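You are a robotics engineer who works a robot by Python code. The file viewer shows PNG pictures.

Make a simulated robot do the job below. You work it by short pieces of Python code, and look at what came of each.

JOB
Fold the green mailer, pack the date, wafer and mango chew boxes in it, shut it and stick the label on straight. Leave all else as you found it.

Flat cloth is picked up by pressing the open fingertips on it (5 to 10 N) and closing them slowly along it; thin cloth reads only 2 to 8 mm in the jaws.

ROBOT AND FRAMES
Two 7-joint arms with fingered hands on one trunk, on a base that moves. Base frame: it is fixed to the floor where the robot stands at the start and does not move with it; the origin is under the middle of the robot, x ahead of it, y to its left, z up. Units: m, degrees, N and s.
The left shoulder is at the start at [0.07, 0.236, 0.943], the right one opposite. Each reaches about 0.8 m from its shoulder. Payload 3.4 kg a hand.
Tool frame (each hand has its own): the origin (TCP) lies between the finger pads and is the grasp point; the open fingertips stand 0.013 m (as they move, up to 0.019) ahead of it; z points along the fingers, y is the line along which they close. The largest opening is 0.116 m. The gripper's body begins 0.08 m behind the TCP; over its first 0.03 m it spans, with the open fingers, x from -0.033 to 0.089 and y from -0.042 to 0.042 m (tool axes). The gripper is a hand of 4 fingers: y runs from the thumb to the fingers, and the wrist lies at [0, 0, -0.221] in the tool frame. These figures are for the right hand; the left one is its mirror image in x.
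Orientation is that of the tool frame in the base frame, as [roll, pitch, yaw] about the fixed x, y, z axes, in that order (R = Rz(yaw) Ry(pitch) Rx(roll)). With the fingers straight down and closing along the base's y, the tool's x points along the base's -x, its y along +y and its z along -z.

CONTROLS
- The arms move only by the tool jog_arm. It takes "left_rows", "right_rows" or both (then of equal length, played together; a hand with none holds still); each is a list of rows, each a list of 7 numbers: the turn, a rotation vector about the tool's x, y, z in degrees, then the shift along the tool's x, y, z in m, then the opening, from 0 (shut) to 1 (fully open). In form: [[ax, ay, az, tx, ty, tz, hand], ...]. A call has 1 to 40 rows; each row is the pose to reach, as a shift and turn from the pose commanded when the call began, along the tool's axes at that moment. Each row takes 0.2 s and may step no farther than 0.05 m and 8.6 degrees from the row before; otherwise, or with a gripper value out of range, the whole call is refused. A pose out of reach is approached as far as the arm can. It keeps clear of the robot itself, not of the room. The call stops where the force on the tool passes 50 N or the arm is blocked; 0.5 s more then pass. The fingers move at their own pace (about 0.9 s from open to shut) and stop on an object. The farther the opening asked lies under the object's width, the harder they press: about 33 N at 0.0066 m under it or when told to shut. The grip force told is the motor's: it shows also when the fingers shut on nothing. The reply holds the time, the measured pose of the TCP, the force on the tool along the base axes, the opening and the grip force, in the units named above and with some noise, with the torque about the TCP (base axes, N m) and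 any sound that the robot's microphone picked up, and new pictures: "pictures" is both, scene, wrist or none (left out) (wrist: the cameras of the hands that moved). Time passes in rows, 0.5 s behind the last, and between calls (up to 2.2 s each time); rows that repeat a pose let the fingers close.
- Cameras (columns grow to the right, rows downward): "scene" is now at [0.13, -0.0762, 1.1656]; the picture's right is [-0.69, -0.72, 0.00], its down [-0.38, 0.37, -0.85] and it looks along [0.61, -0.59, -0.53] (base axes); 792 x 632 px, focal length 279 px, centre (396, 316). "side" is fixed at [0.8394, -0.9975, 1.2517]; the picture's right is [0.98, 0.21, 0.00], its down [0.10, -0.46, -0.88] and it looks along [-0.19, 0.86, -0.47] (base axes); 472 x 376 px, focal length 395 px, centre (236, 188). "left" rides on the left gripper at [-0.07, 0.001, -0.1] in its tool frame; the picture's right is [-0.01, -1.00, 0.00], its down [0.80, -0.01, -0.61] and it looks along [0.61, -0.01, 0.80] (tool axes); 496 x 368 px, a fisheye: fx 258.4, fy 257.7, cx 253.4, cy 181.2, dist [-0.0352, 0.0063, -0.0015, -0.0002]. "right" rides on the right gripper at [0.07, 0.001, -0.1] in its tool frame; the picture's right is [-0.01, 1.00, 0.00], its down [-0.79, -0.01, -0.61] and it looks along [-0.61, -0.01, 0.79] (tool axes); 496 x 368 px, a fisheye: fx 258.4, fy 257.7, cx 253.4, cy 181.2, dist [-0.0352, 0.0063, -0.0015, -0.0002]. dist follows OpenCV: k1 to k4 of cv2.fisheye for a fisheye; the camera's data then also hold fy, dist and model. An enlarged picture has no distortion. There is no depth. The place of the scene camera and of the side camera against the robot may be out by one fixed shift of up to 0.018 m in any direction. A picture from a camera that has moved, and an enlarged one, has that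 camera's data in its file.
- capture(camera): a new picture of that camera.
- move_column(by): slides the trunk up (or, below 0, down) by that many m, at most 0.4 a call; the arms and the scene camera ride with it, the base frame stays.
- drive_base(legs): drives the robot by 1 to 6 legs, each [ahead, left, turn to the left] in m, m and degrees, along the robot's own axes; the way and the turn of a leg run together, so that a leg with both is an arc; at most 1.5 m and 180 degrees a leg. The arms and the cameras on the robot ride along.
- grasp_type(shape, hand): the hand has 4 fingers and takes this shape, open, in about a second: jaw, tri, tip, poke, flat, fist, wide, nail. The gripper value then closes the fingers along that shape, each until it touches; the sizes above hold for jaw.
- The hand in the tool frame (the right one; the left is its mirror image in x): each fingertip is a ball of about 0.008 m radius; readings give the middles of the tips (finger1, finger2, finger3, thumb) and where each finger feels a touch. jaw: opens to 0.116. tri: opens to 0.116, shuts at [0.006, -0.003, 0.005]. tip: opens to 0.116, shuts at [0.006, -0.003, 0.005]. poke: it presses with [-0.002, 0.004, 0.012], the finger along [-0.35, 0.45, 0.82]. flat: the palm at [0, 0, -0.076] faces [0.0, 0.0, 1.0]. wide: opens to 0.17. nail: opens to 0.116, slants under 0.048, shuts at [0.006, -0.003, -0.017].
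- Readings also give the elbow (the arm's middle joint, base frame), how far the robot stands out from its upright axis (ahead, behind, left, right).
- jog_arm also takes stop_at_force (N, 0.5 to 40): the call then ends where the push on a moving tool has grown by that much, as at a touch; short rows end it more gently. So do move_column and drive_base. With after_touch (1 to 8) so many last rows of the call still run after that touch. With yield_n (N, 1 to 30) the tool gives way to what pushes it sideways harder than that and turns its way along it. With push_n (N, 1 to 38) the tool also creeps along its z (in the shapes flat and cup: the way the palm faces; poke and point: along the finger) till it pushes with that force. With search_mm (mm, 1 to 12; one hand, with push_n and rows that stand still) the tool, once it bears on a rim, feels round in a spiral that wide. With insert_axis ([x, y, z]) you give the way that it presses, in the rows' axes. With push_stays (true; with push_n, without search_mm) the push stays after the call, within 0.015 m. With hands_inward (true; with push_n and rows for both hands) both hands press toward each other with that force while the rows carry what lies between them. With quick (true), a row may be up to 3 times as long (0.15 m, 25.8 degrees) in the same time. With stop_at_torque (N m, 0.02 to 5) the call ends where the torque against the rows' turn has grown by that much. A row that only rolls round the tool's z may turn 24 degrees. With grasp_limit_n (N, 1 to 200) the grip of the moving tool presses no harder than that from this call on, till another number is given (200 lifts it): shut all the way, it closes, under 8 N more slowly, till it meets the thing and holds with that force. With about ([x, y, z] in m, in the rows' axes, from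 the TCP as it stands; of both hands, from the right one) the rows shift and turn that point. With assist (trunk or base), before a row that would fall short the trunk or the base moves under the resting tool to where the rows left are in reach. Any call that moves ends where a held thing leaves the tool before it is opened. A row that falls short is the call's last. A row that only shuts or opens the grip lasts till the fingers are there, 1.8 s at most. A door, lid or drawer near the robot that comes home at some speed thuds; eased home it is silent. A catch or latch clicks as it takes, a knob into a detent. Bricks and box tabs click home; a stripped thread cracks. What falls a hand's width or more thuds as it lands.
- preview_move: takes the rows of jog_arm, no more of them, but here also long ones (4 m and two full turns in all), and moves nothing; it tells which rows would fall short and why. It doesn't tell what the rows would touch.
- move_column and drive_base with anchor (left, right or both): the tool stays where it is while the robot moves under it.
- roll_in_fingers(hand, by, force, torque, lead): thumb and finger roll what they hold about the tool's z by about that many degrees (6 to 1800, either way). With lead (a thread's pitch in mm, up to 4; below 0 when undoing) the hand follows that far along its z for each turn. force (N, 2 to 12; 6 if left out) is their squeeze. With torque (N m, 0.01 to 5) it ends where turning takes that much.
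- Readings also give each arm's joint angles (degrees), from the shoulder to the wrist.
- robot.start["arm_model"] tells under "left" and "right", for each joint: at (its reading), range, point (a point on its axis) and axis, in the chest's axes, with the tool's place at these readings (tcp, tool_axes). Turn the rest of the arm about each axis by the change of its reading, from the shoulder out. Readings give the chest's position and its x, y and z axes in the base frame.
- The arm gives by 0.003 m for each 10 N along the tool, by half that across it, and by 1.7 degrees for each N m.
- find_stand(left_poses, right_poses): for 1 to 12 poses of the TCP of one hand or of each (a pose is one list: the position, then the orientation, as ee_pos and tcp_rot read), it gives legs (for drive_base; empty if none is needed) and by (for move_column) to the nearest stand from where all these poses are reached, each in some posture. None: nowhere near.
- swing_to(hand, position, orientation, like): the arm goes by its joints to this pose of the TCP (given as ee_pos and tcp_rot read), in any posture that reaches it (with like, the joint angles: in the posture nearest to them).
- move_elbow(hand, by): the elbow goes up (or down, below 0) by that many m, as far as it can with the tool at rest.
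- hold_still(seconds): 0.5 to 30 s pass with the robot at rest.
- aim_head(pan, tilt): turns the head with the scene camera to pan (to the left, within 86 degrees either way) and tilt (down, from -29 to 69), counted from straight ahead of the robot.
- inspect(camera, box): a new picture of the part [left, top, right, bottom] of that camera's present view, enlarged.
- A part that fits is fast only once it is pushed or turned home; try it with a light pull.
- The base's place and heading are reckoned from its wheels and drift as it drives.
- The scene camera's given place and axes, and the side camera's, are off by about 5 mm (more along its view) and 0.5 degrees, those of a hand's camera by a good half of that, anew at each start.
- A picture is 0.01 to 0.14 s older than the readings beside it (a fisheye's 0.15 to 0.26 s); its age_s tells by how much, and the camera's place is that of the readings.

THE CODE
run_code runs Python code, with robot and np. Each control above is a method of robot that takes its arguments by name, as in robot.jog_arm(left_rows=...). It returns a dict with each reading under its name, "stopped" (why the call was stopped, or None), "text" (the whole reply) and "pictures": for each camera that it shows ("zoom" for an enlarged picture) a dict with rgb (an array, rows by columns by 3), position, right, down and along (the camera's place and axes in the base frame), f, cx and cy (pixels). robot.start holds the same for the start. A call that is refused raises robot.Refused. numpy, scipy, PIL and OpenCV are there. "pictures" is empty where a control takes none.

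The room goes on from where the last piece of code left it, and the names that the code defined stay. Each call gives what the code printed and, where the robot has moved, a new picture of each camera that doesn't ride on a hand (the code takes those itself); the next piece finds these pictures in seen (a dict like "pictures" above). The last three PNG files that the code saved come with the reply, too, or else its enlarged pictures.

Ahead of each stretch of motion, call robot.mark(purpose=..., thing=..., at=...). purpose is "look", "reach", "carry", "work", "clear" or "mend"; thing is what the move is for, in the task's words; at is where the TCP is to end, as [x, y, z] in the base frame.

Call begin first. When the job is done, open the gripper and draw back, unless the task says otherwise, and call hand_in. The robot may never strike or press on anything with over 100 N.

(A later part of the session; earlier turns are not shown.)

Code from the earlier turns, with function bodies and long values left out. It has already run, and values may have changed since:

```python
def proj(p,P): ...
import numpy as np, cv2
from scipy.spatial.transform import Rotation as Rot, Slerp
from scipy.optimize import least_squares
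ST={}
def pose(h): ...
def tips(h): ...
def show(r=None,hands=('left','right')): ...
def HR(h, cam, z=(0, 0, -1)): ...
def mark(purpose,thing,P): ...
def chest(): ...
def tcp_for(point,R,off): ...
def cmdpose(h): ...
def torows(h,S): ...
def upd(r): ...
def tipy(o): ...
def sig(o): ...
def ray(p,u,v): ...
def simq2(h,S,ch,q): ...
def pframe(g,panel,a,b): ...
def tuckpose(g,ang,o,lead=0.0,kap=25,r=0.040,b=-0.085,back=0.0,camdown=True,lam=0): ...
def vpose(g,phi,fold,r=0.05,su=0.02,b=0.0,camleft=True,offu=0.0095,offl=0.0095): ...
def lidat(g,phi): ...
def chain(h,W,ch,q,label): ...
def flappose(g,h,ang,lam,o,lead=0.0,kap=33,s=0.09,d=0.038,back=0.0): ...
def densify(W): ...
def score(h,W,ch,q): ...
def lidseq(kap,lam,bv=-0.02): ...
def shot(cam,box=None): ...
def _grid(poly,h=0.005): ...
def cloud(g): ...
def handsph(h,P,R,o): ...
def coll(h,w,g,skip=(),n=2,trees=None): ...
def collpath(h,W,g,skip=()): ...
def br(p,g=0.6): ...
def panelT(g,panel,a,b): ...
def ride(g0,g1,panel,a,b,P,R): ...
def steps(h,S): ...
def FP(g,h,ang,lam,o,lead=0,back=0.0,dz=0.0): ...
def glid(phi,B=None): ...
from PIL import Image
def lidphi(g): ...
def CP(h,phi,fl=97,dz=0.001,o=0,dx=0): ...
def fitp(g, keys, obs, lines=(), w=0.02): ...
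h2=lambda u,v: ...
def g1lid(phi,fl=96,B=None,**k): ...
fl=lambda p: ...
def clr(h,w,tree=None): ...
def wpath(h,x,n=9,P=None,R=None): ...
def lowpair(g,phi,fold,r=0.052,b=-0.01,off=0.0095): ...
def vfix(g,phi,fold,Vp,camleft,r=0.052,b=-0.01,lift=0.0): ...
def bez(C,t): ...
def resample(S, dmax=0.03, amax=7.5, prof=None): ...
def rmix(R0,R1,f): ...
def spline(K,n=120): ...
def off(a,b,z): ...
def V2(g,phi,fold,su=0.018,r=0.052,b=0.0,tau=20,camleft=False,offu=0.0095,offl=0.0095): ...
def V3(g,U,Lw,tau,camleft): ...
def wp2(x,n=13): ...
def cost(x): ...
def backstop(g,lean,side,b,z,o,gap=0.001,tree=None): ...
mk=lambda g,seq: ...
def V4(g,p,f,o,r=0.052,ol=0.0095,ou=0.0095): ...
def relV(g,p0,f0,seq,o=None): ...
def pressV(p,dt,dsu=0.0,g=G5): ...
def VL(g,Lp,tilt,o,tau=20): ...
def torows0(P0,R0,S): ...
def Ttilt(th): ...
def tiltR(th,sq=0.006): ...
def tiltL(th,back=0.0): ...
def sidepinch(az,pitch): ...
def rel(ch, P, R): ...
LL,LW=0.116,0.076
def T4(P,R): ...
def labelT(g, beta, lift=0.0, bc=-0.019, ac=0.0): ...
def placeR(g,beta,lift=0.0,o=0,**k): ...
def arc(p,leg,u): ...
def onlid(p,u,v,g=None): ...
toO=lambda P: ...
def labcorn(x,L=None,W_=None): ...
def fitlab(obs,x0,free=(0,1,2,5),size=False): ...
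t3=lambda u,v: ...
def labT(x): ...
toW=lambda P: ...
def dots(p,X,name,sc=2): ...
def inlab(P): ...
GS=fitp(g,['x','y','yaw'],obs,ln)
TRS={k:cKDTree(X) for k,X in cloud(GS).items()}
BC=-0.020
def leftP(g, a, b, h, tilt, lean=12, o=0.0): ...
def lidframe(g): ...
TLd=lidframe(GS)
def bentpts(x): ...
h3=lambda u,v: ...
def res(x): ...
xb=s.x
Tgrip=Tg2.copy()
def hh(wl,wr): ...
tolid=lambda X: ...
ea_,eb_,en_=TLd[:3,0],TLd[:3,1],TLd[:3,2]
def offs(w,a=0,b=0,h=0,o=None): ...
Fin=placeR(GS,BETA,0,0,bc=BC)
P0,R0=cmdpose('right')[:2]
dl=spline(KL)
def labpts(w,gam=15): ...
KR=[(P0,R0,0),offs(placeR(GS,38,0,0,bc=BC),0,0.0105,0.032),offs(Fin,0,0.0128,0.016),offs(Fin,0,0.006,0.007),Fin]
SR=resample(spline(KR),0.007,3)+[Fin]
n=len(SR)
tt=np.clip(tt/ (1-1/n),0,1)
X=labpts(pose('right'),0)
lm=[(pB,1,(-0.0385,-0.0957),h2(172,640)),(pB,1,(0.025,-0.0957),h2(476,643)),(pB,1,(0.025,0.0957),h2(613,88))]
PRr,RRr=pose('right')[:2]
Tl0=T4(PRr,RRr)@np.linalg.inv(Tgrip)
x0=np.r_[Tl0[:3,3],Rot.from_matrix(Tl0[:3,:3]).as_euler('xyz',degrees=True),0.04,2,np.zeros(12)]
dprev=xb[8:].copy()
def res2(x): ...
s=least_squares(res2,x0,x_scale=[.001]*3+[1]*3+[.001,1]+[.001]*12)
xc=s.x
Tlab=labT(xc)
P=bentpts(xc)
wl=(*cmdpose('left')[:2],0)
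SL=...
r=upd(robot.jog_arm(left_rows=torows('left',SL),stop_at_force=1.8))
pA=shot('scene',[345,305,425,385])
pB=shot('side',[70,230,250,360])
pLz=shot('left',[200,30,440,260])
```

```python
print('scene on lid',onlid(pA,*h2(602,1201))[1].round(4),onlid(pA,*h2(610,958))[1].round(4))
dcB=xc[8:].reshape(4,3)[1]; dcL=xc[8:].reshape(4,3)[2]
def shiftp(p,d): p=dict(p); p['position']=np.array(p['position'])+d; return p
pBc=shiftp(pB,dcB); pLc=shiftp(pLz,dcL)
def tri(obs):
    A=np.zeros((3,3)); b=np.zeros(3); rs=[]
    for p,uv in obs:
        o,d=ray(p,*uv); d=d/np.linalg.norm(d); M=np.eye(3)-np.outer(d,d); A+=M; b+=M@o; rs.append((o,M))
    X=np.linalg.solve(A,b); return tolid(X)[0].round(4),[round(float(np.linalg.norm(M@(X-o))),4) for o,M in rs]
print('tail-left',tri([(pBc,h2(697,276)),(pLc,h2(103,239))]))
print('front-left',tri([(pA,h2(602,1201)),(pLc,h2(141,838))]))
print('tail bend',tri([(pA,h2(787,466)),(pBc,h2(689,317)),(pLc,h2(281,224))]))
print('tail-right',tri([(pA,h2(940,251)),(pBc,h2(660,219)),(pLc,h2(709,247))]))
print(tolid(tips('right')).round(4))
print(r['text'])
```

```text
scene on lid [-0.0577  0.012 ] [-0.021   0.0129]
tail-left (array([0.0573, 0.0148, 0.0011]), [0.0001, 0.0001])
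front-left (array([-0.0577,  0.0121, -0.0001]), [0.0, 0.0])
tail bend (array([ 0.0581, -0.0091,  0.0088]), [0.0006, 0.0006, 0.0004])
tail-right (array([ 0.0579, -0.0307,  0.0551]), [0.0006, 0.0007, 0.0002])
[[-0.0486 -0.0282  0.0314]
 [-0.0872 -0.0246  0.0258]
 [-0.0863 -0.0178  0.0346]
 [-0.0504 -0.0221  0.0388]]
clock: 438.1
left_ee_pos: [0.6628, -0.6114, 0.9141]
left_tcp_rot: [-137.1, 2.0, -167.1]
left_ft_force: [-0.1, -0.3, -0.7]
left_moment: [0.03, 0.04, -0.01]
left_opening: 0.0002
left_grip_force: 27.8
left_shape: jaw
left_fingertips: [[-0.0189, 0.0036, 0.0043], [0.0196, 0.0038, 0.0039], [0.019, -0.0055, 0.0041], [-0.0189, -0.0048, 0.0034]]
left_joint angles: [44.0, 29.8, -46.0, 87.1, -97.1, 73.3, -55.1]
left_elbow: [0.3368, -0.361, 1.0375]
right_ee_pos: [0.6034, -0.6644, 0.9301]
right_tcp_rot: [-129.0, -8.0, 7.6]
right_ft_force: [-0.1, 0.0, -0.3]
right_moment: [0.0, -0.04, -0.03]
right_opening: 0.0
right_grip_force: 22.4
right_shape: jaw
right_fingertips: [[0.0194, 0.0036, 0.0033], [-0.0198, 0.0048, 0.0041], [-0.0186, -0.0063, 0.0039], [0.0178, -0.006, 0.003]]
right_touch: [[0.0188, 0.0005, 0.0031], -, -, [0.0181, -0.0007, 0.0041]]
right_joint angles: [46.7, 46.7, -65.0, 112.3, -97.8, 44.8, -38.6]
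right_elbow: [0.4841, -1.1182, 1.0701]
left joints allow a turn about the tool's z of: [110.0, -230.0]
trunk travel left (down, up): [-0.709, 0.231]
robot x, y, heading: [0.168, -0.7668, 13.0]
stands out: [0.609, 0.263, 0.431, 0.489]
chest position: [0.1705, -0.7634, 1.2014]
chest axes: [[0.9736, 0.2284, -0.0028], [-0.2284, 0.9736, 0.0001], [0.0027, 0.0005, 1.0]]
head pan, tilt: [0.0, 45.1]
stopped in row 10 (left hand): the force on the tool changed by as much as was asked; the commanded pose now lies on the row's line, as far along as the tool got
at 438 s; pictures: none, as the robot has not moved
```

```python
Cc=(TLd@np.array([0,0.013,0,1]))[:3]
def yawabout(w,deg,C_=None):
    C_=Cc if C_ is None else C_
    Rr=Rot.from_rotvec(en_*np.radians(deg)).as_matrix(); return (C_+Rr@(w[0]-C_),Rr@w[1],w[2])
wl=(*cmdpose('left')[:2],0); wr=(*cmdpose('right')[:2],0)
print(tolid(wl[0]).round(4),tolid(pose('left')[0]).round(4))
SR=[yawabout(wr,-0.9)]+[yawabout(wr,-1.3)]*4
SL=[yawabout(wl,-0.9),offs(yawabout(wl,-1.3),0,-0.0002,-0.0004),offs(yawabout(wl,-1.3),0,-0.0006,-0.0016)]+[offs(yawabout(wl,-1.3),0,-0.001,-0.0028)]*2
mark('work','label',SL[-1][0])
r=upd(robot.jog_arm(left_rows=torows('left',SL),right_rows=torows('right',SR))); show(r)
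print(tolid(tips('left')).round(4)); print([l for l in r['text'].split('\n') if 'force' in l or 'touch' in l or 'heard' in l])
def lookl(sb=[345,305,425,385],db=[70,230,250,360],lb=[200,30,440,260]):
    global pA,pB,pLz,pBc,pLc
    pA=shot('scene',sb); pB=shot('side',db); pLz=shot('left',lb); pBc=shiftp(pB,dcB); pLc=shiftp(pLz,dcL)
    for p,nm in((pA,'a.png'),(pB,'b.png'),(pLz,'c.png')): Image.fromarray(p['rgb']).resize((p['rgb'].shape[1]*2,p['rgb'].shape[0]*2),Image.LANCZOS).save(nm)
lookl()
```

```text
[[0.001  0.0115 0.016 ]] [[0.001  0.0115 0.016 ]]
t 439.4 stopped: None
L P [ 0.4951 -0.753   0.9131] z [-0.   -0.68 -0.73] y [ 0.05  0.73 -0.68] F [-0.5  0.4  3.1] op 0.0002 g 27.9 q [44, 29, -46, 86, -96, 74, -57] elb [ 0.24 -0.43  1.04]
R P [ 0.4271 -0.7878  0.9293] z [ 0.18  0.76 -0.62] y [ 0.03 -0.64 -0.77] F [ 1.4 -0.1 -0.9] op 0.0 g 21.5 q [46, 47, -65, 113, -100, 44, -36] elb [ 0.2  -1.2   1.07]
   | right_touch: [[0.0185, -0.0007, 0.0033], -, -, [0.0194, -0.0014, 0.0038]]
   | left joints allow a turn about the tool's z of: [110.0, -230.0]
   | right joints allow a turn about the tool's z of: [210.0, -130.0]
[[ 0.0179  0.0099  0.0095]
 [-0.0206  0.0114  0.0096]
 [-0.0202  0.0045  0.0158]
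 [ 0.0177  0.0044  0.0159]]
['left_ft_force: [-0.6, 0.3, 3.1]', 'left_grip_force: 27.9', 'right_ft_force: [1.4, 0.2, -0.9]', 'right_grip_force: 21.5', 'right_touch: [[0.0185, -0.0007, 0.0033], -, -, [0.0194, -0.0014, 0.0038]]']
at 439 s; pictures: scene, side, a.png, b.png, c.png
```

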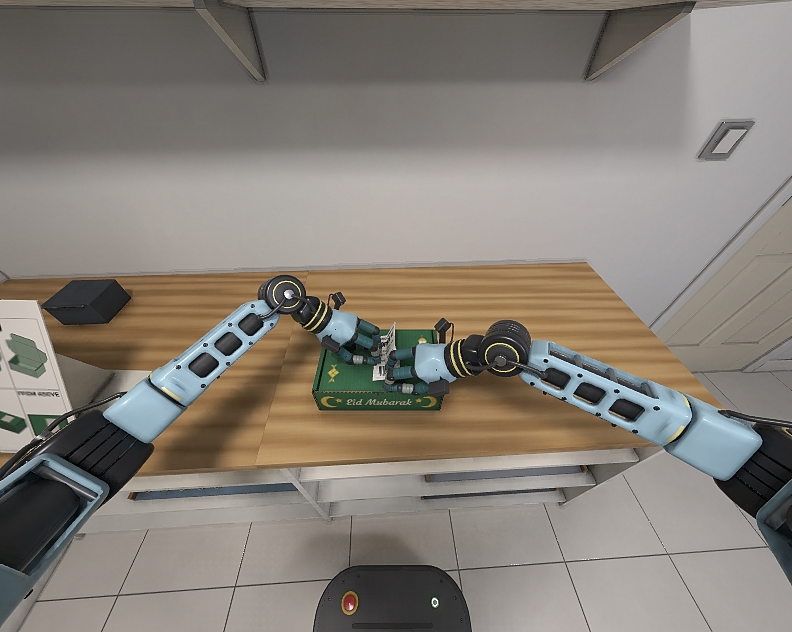

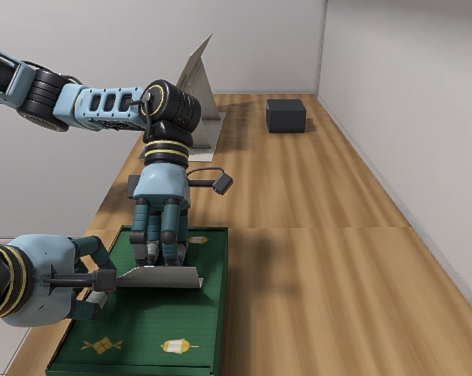

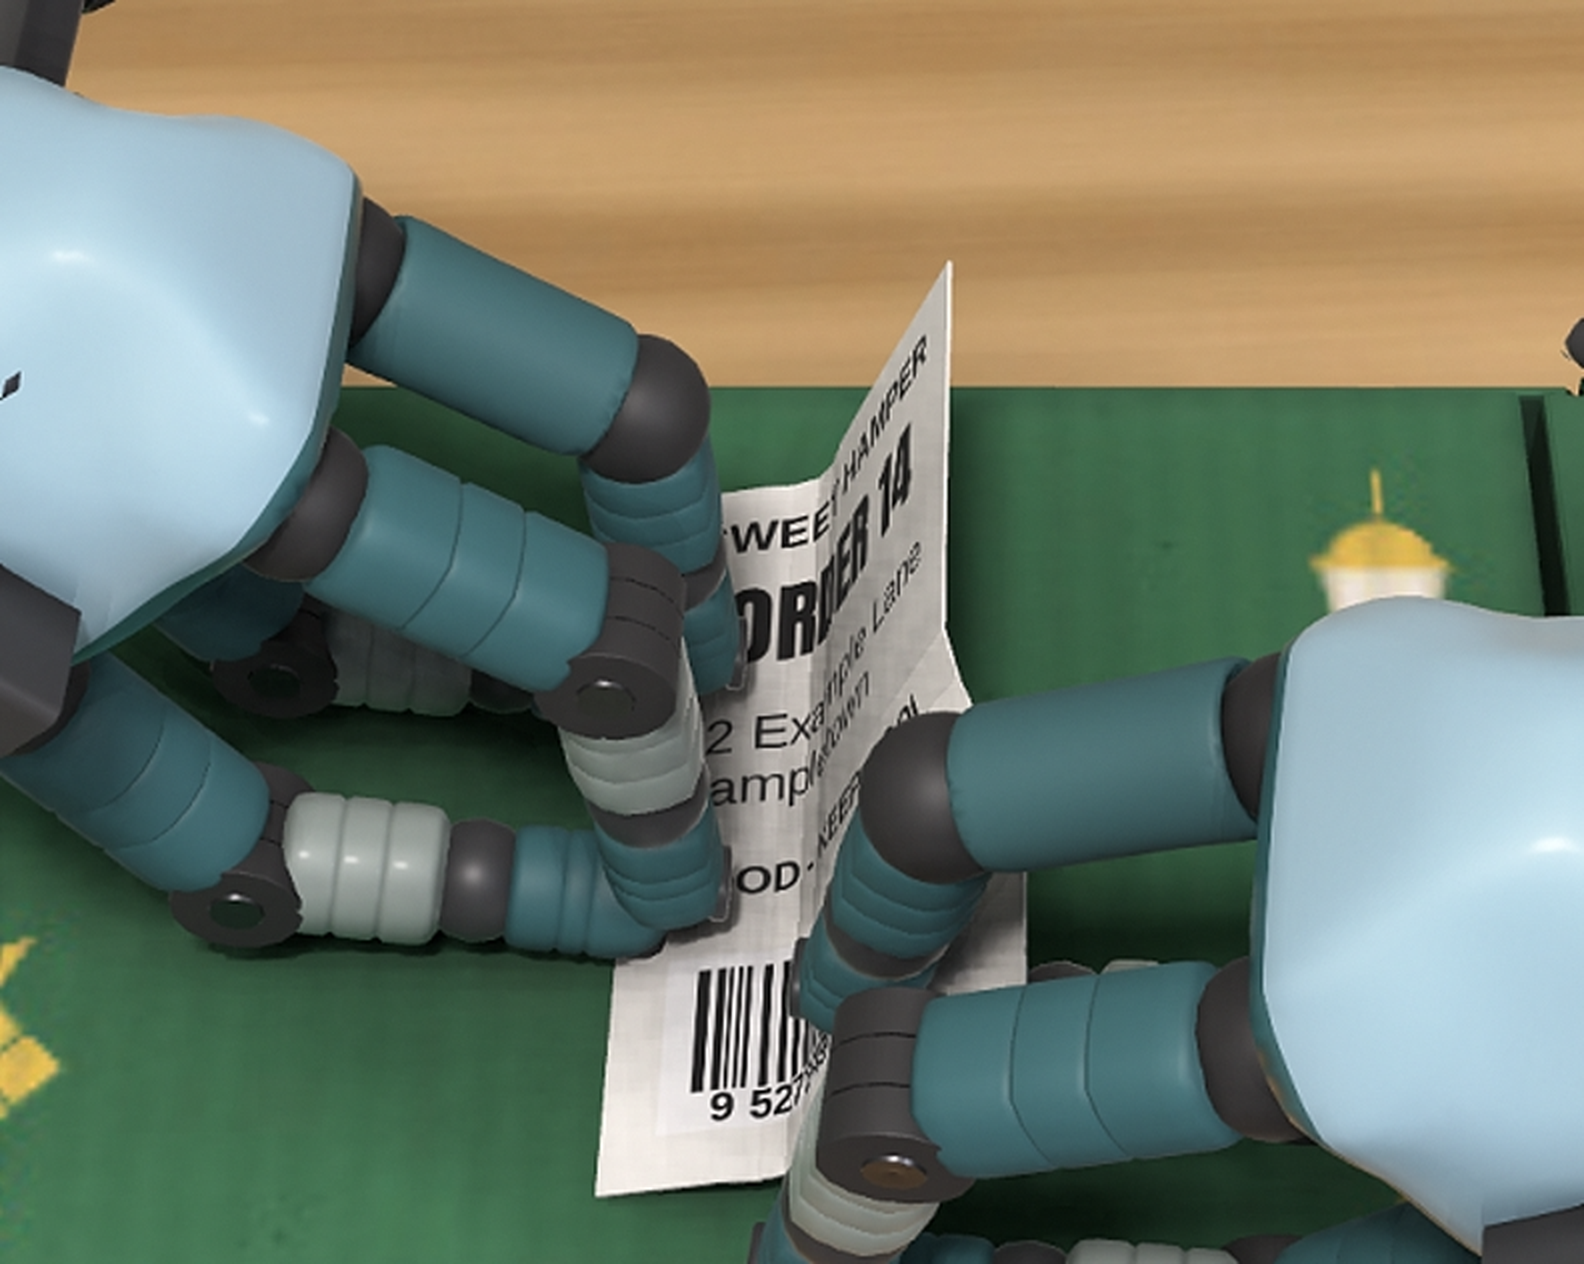

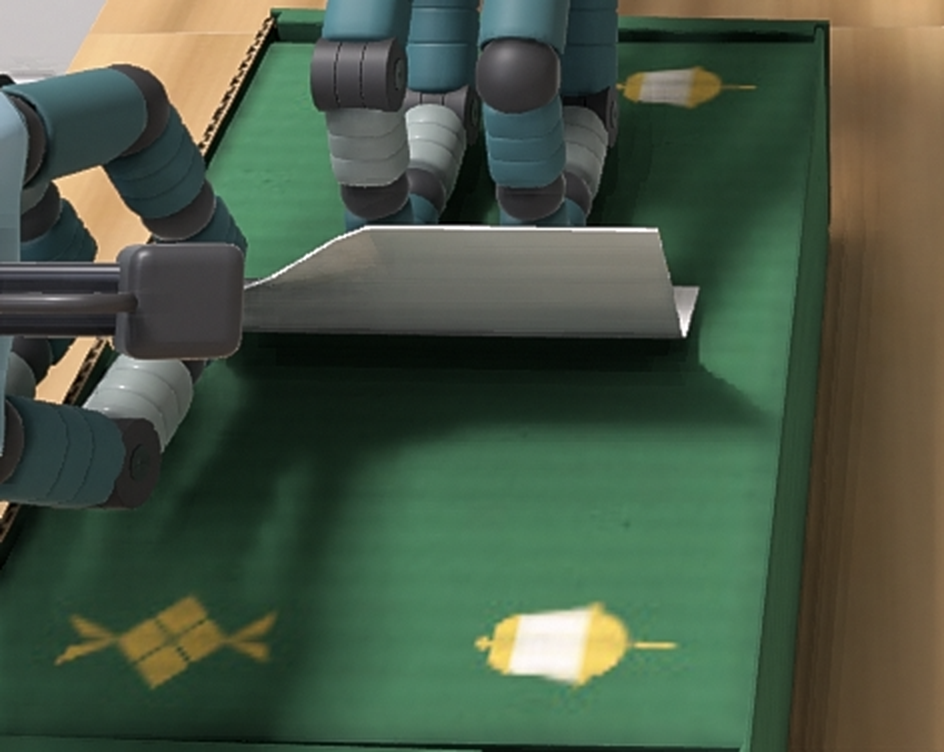

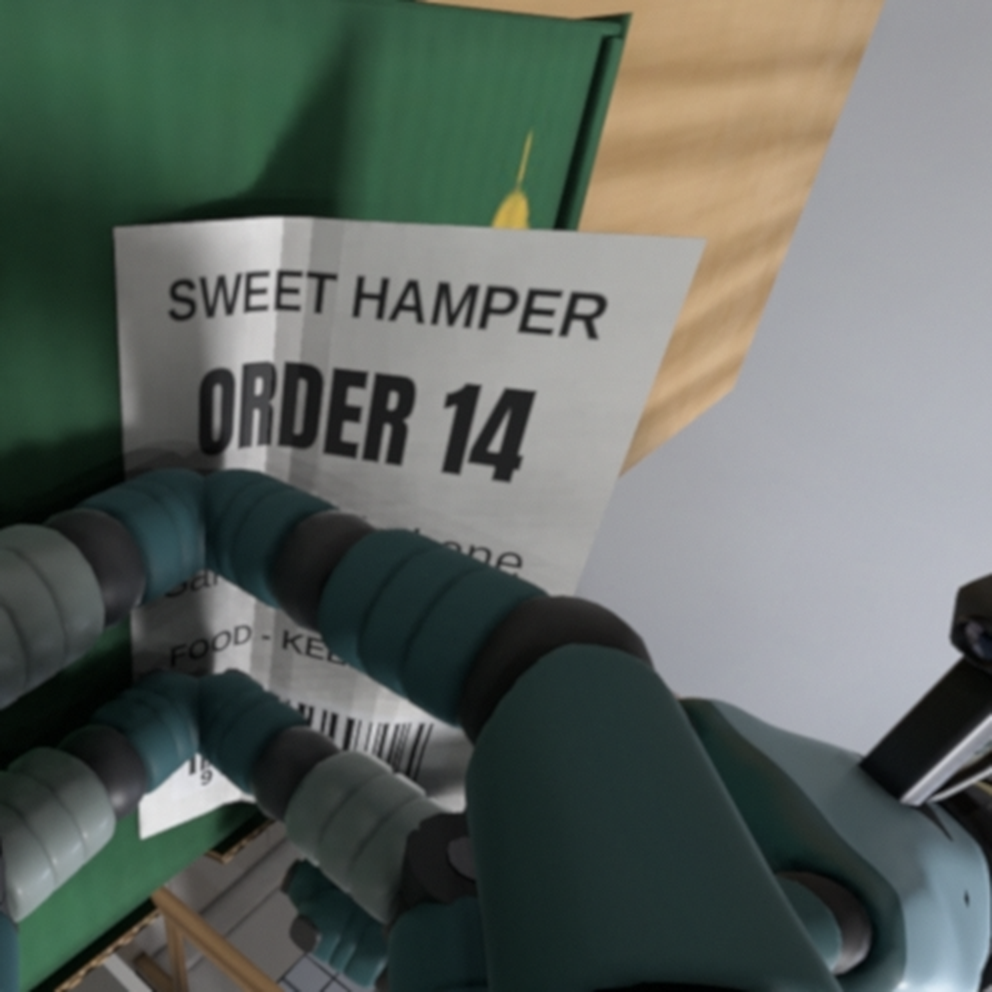

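```python
print('scene on lid',onlid(pA,*h2(595,1196))[1].round(4),onlid(pA,*h2(614,962))[1].round(4))
print('tail-left',tri([(pBc,h2(699,287)),(pLc,h2(114,227))]), onlid(pBc,*h2(699,287))[1].round(4))
print('front-left',tri([(pA,h2(595,1196)),(pLc,h2(141,839))]))
print('tail bend',tri([(pA,h2(816,479)),(pBc,h2(683,337)),(pLc,h2(283,217))]))
print('tail-right',tri([(pA,h2(950,260)),(pBc,h2(658,229)),(pLc,h2(706,239))]))
print(tolid(tips('right')).round(4))
```

```text
scene on lid [-0.0571  0.013 ] [-0.0217  0.0124]
tail-left (array([0.0585, 0.0112, 0.0006]), [0.0005, 0.0005]) [0.0579 0.012 ]
front-left (array([-0.0566,  0.013 , -0.0007]), [0.0001, 0.0001])
tail bend (array([ 0.0577, -0.0133,  0.0063]), [0.0006, 0.0003, 0.0007])
tail-right (array([ 0.0578, -0.0321,  0.0534]), [0.0006, 0.0006, 0.0003])
[[-0.0483 -0.0267  0.0306]
 [-0.0869 -0.0225  0.025 ]
 [-0.0859 -0.0157  0.0338]
 [-0.0488 -0.0207  0.0365]]
at 439 s; pictures: none, as the robot has not moved
```

```python
wr=(*cmdpose('right')[:2],0); zt=wr[1][:,2]
def back(d,o,up=0.0): return (wr[0]-zt*d+en_*up,wr[1],o)
SR=[back(0,0.14),back(0.006,0.14),back(0.016,0.14),back(0.028,0.14),back(0.044,0.14,0.002),back(0.062,0.2,0.008),back(0.078,0.3,0.018),back(0.088,0.35,0.028)]
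wl=(*cmdpose('left')[:2],0)
for w in SR: print(coll('right',w,GS,trees=TRS,n=1),hh(wl,w))
mark('clear','label',SR[-1][0])
r=upd(robot.jog_arm(right_rows=torows('right',SR))); show(r)
print(tolid(tips('left')).round(4)); print([l for l in r['text'].split('\n') if 'force' in l or 'touch' in l or 'heard' in l])
lookl()
```

```text
[(0.003, 'F', 'tip')] (0.016, 'link', 'tip')
[(0.007, 'F', 'tip')] (0.019, 'link', 'tip')
[(0.013, 'F', 'tip')] (0.024, 'knuckle', 'tip')
[(0.021, 'F', 'tip')] (0.03, 'knuckle', 'tip')
[(0.034, 'F', 'tip')] (0.041, 'knuckle', 'tip')
[(0.048, 'F', 'tip')] (0.056, 'knuckle', 'tip')
[(0.064, 'F', 'tip')] (0.075, 'knuckle', 'tip')
[(0.078, 'F', 'tip')] (0.09, 'knuckle', 'tip')
t 442.4 stopped: None
L P [ 0.4951 -0.7534  0.9117] z [-0.   -0.68 -0.73] y [ 0.05  0.73 -0.68] F [-0.2 -1.   1.5] op 0.0002 g 28.0 q [44, 29, -46, 85, -96, 74, -57] elb [ 0.24 -0.44  1.04]
R P [ 0.4097 -0.8539  1.0129] z [ 0.19  0.76 -0.62] y [ 0.03 -0.64 -0.77] F [-0.5  0.3 -0.5] op 0.0414 g 0.1 q [50, 62, -55, 124, -84, 50, -39] elb [ 0.17 -1.25  1.12]
   | right_touch: [[0.0191, 0.0255, 0.0057], -, -, -]
   | right joints allow a turn about the tool's z of: [210.0, -130.0]
[[ 0.0178  0.0095  0.008 ]
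 [-0.0206  0.011   0.0082]
 [-0.0202  0.0041  0.0144]
 [ 0.0177  0.004   0.0144]]
['left_ft_force: [0.0, -1.0, 1.5]', 'left_grip_force: 28.0', 'right_ft_force: [-0.6, 0.2, -0.5]', 'right_grip_force: 0.1', 'right_touch: [[0.0191, 0.0255, 0.0057], -, -, -]']
at 443 s; pictures: scene, side, a.png, b.png, c.png
```

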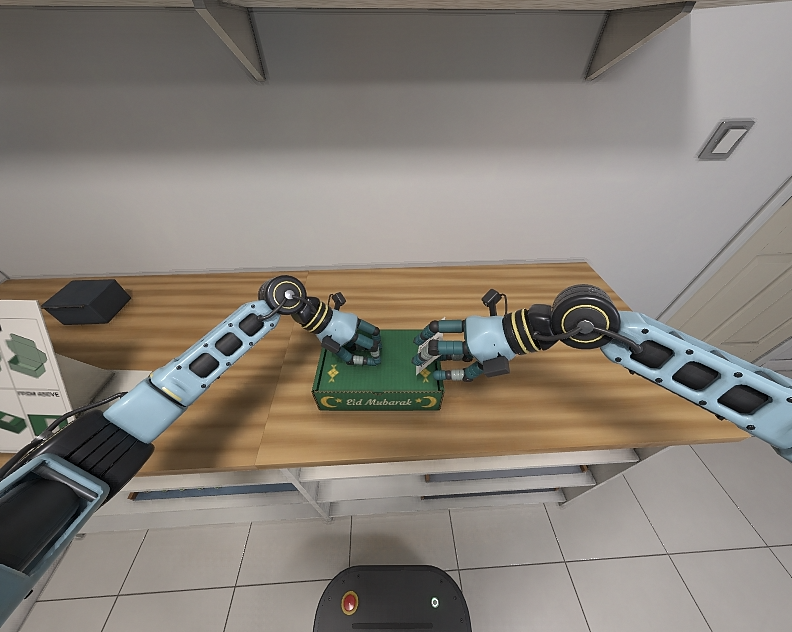

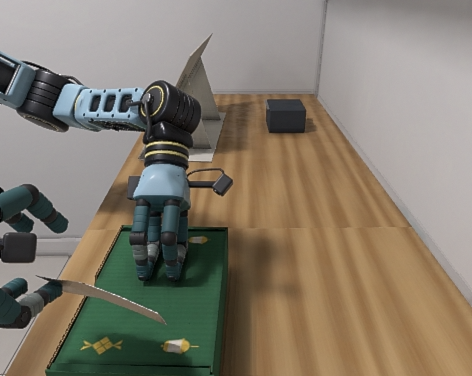

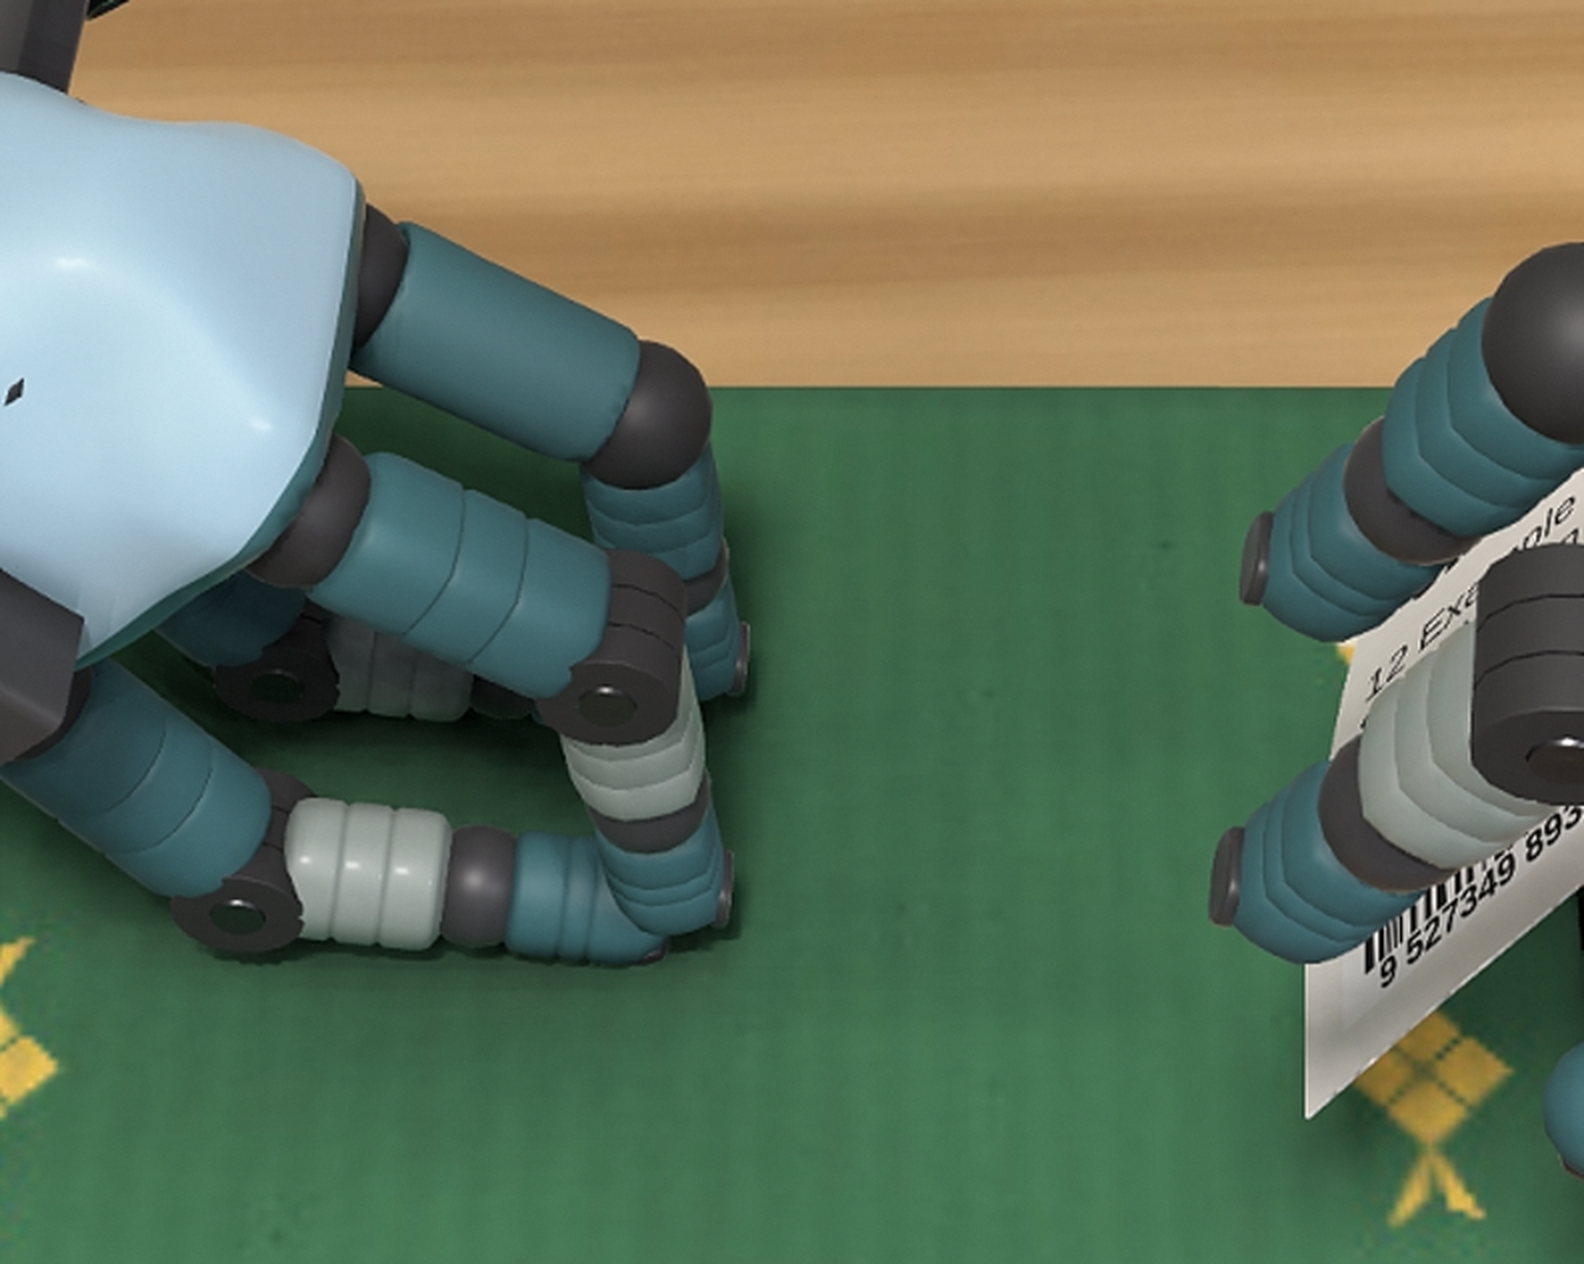

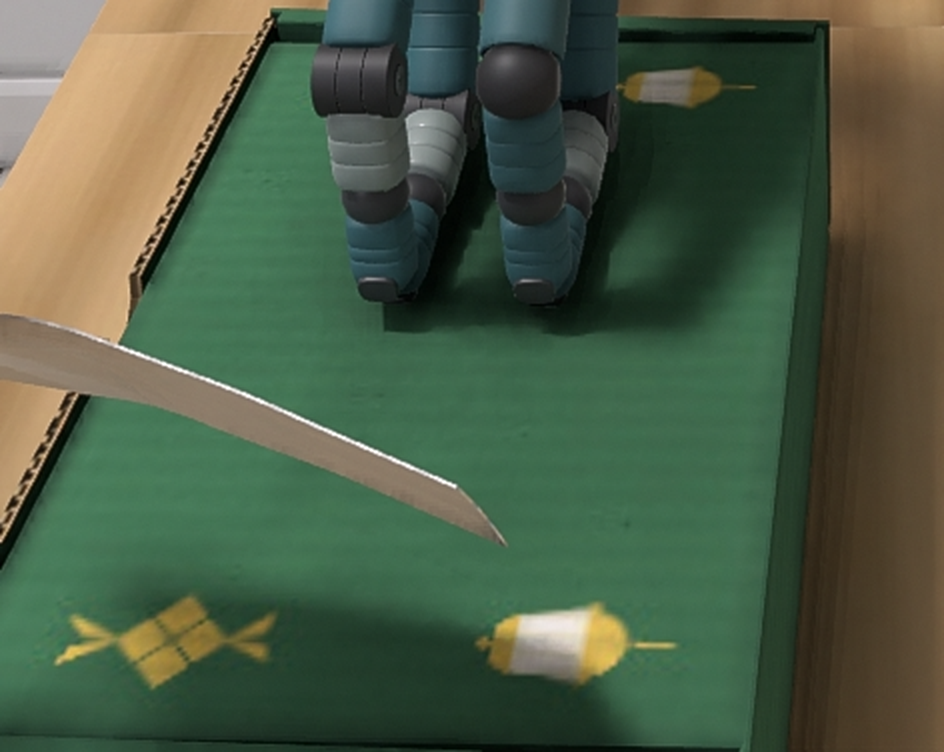

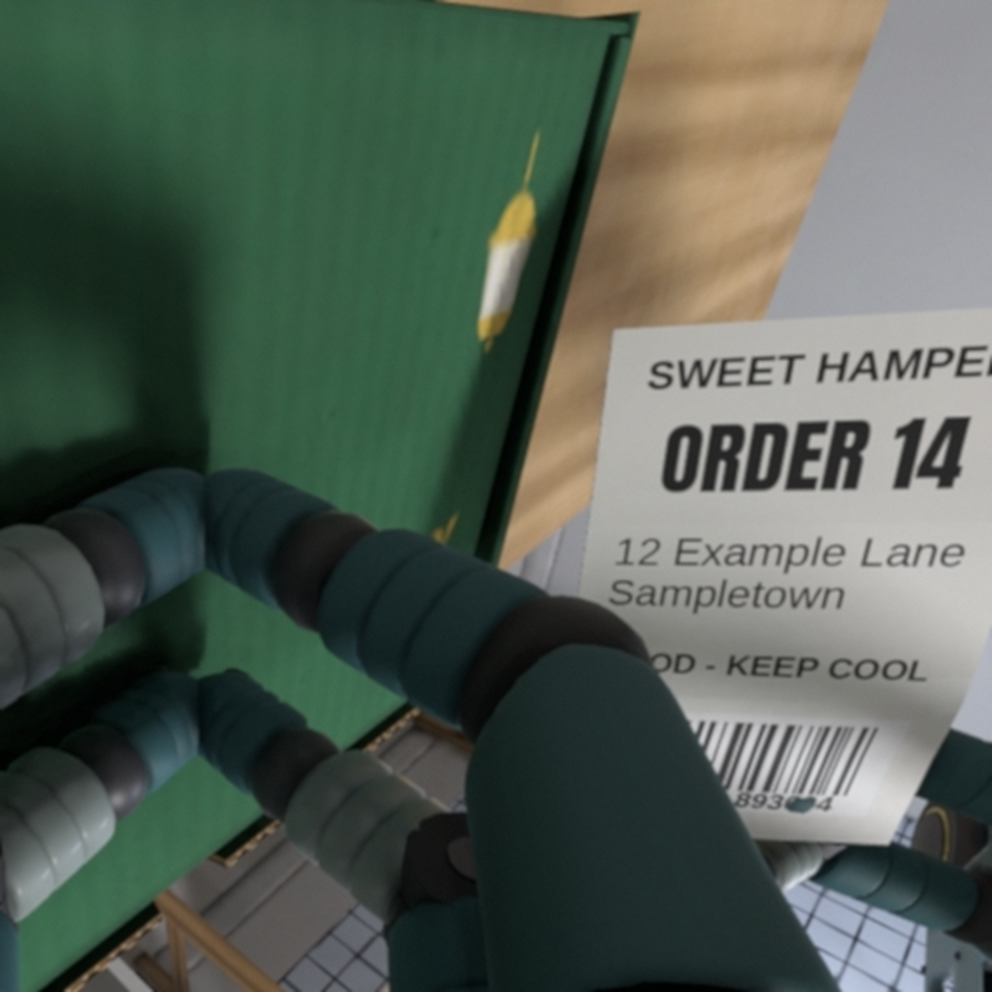

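```python
XH,YH=-LL/6,-LW/6
def Tr(x,y,z): return T4(np.array([x,y,z],float),np.eye(3))
def RX(d): return T4(np.zeros(3),Rot.from_euler('x',d,degrees=True).as_matrix())
def RY(d): return T4(np.zeros(3),Rot.from_euler('y',d,degrees=True).as_matrix())
def RZ(d): return T4(np.zeros(3),Rot.from_euler('z',d,degrees=True).as_matrix())
def labchain(al,th,ps,lift=0.0,ac=0.0,bc=None,yaw=0.0):
    bc=BC if bc is None else bc
    T23=TLd@Tr(ac,bc,0.0003+lift)@RZ(yaw)@Tr(0,LW/2,0)@RX(-al)@Tr(0,-LW/2,0)
    T1=T23@Tr(XH,0,0)@RY(th)@Tr(-XH,0,0)
    Tw=T1@Tr(0,YH,0)@RX(-ps)@Tr(0,-YH,0)
    return T23,T1,Tw
def layR(al,th,ps,o=0,**k):
    T=labchain(al,th,ps,**k)[2]@Tgrip; return (T[:3,3],T[:3,:3],o)
print(tolid(layR(39,0,0)[0]),tolid(Fin[0]))
qR=np.array(ST['right_joint angles'],float); qL=np.array(ST['left_joint angles'],float)
def leftV(a,b,h,o,tilt=0,lean=0):
    z=-en_; z=Rot.from_rotvec(-ea_*np.radians(tilt)).apply(z); Rr=Rot.from_rotvec(eb_*np.radians(lean))
    R=HR('left',Rr.apply(ea_),Rr.apply(z))
    return (tcp_for((TLd@np.array([a,b,h,1]))[:3],R,[0,0,0.005]),R,o)
wv=leftV(0.025,BC,0.008,0.24); print(wv[1].round(2), leftV(0,0,0,0,20)[1][:,2], leftV(0,0,0,0,0,10)[1][:,2])
for th in (30,35,40,45):
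    for ps in (35,40,45,50):
        w=layR(0,th,ps); S=resample(spline([(*cmdpose('right')[:2],0),Fin,w]),0.02,6)
        q,e,a=simq2('right',S,chest(),qR)[-1]
        print(th,ps,coll('right',w,GS,trees=TRS,n=2),hh(wv,w),q.round(0),round(e,4))
S=resample(spline([(*cmdpose('left')[:2],0),wv]),0.02,6); print(simq2('left',S,chest(),qL)[-1])
```

```text
[[-0.0684 -0.0248  0.0346]] [[-0.0684 -0.0248  0.0345]]
[[-1.    0.01  0.03]
 [ 0.01  1.   -0.  ]
 [-0.03 -0.   -1.  ]] [ 0.0255 -0.3423 -0.9392] [-0.1426  0.0017 -0.9898]
30 35 [(-0.005, 'lid', 'knuckle'), (0.006, 'F', 'knuckle')] (0.004, 'prox', 'prox') [ 48.  39. -61.  92. -72.  63. -40.] 0.0
30 40 [(-0.0, 'lid', 'knuckle'), (0.01, 'F', 'knuckle')] (0.002, 'prox', 'prox') [ 52.  37. -63.  90. -74.  67. -38.] 0.0
30 45 [(0.004, 'lid', 'tip'), (0.013, 'F', 'tip')] (-0.0, 'prox', 'prox') [ 55.  35. -64.  89. -77.  70. -36.] 0.0
30 50 [(0.004, 'lid', 'tip'), (0.014, 'F', 'tip')] (-0.002, 'prox', 'prox') [ 58.  33. -66.  87. -79.  74. -34.] 0.0
35 35 [(-0.001, 'lid', 'knuckle'), (0.012, 'F', 'knuckle')] (-0.002, 'prox', 'prox') [ 50.  37. -61.  88. -69.  67. -39.] 0.0
35 40 [(0.003, 'lid', 'knuckle'), (0.016, 'F', 'knuckle')] (-0.004, 'prox', 'prox') [ 53.  35. -62.  86. -72.  70. -37.] 0.0
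35 45 [(0.006, 'lid', 'tip'), (0.019, 'F', 'tip')] (-0.007, 'prox', 'prox') [ 56.  33. -64.  84. -74.  74. -35.] 0.0
35 50 [(0.006, 'lid', 'tip'), (0.019, 'F', 'tip')] (-0.009, 'prox', 'prox') [ 59.  30. -66.  82. -75.  78. -34.] 0.0
40 35 [(0.002, 'lid', 'knuckle'), (0.017, 'F', 'knuckle')] (-0.009, 'prox', 'prox') [ 51.  35. -61.  84. -67.  70. -37.] 0.0
40 40 [(0.005, 'lid', 'knuckle'), (0.018, 'dR', 'knuckle')] (-0.009, 'prox', 'prox') [ 54.  32. -62.  81. -69.  74. -36.] 0.0
40 45 [(0.008, 'lid', 'tip'), (0.02, 'dR', 'knuckle')] (-0.014, 'prox', 'prox') [ 57.  30. -64.  79. -71.  78. -35.] 0.0
40 50 [(0.009, 'lid', 'tip'), (0.023, 'dR', 'knuckle')] (-0.017, 'prox', 'prox') [ 60.  27. -66.  76. -72.  82. -34.] 0.0
45 35 [(0.005, 'lid', 'knuckle'), (0.018, 'dR', 'knuckle')] (-0.014, 'prox', 'prox') [ 52.  32. -61.  79. -64.  74. -35.] 0.0
45 40 [(0.008, 'lid', 'knuckle'), (0.02, 'dR', 'knuckle')] (-0.013, 'prox', 'prox') [ 55.  30. -62.  76. -66.  78. -35.] 0.0
45 45 [(0.01, 'lid', 'tip'), (0.022, 'dR', 'knuckle')] (-0.018, 'prox', 'prox') [ 58.  27. -64.  73. -68.  82. -34.] 0.0
45 50 [(0.011, 'lid', 'tip'), (0.025, 'dR', 'knuckle')] (-0.022, 'prox', 'prox') [ 61.  25. -66.  70. -69.  86. -34.] 0.0
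(array([  68.5476,    4.0452,  -68.1435,   62.6418, -119.9009,   95.756 ,  -37.4939]), np.float64(1.4578114258489082e-06), np.float64(0.0005257822685142057))
at 443 s; pictures: none, as the robot has not moved
```

```python
pA=shot('scene',[400,300,490,390]); pB=shot('side',[0,180,200,340]); pRz=shot('right')
for p,nm in((pA,'a.png'),(pB,'b.png'),(pRz,'c.png')): Image.fromarray(p['rgb']).resize((p['rgb'].shape[1]*2,p['rgb'].shape[0]*2),Image.LANCZOS).save(nm)
print(ST['right_fingertips'], sig(0), sig(0.35), tipy(0.35))
```

```text
[[0.019, 0.0334, 0.0042], [-0.0191, 0.0286, 0.0052], [-0.0187, -0.0284, 0.005], [0.0194, -0.0283, 0.0047]] 42.0 25.5 0.0283
at 443 s; pictures: a.png, b.png, c.png
```

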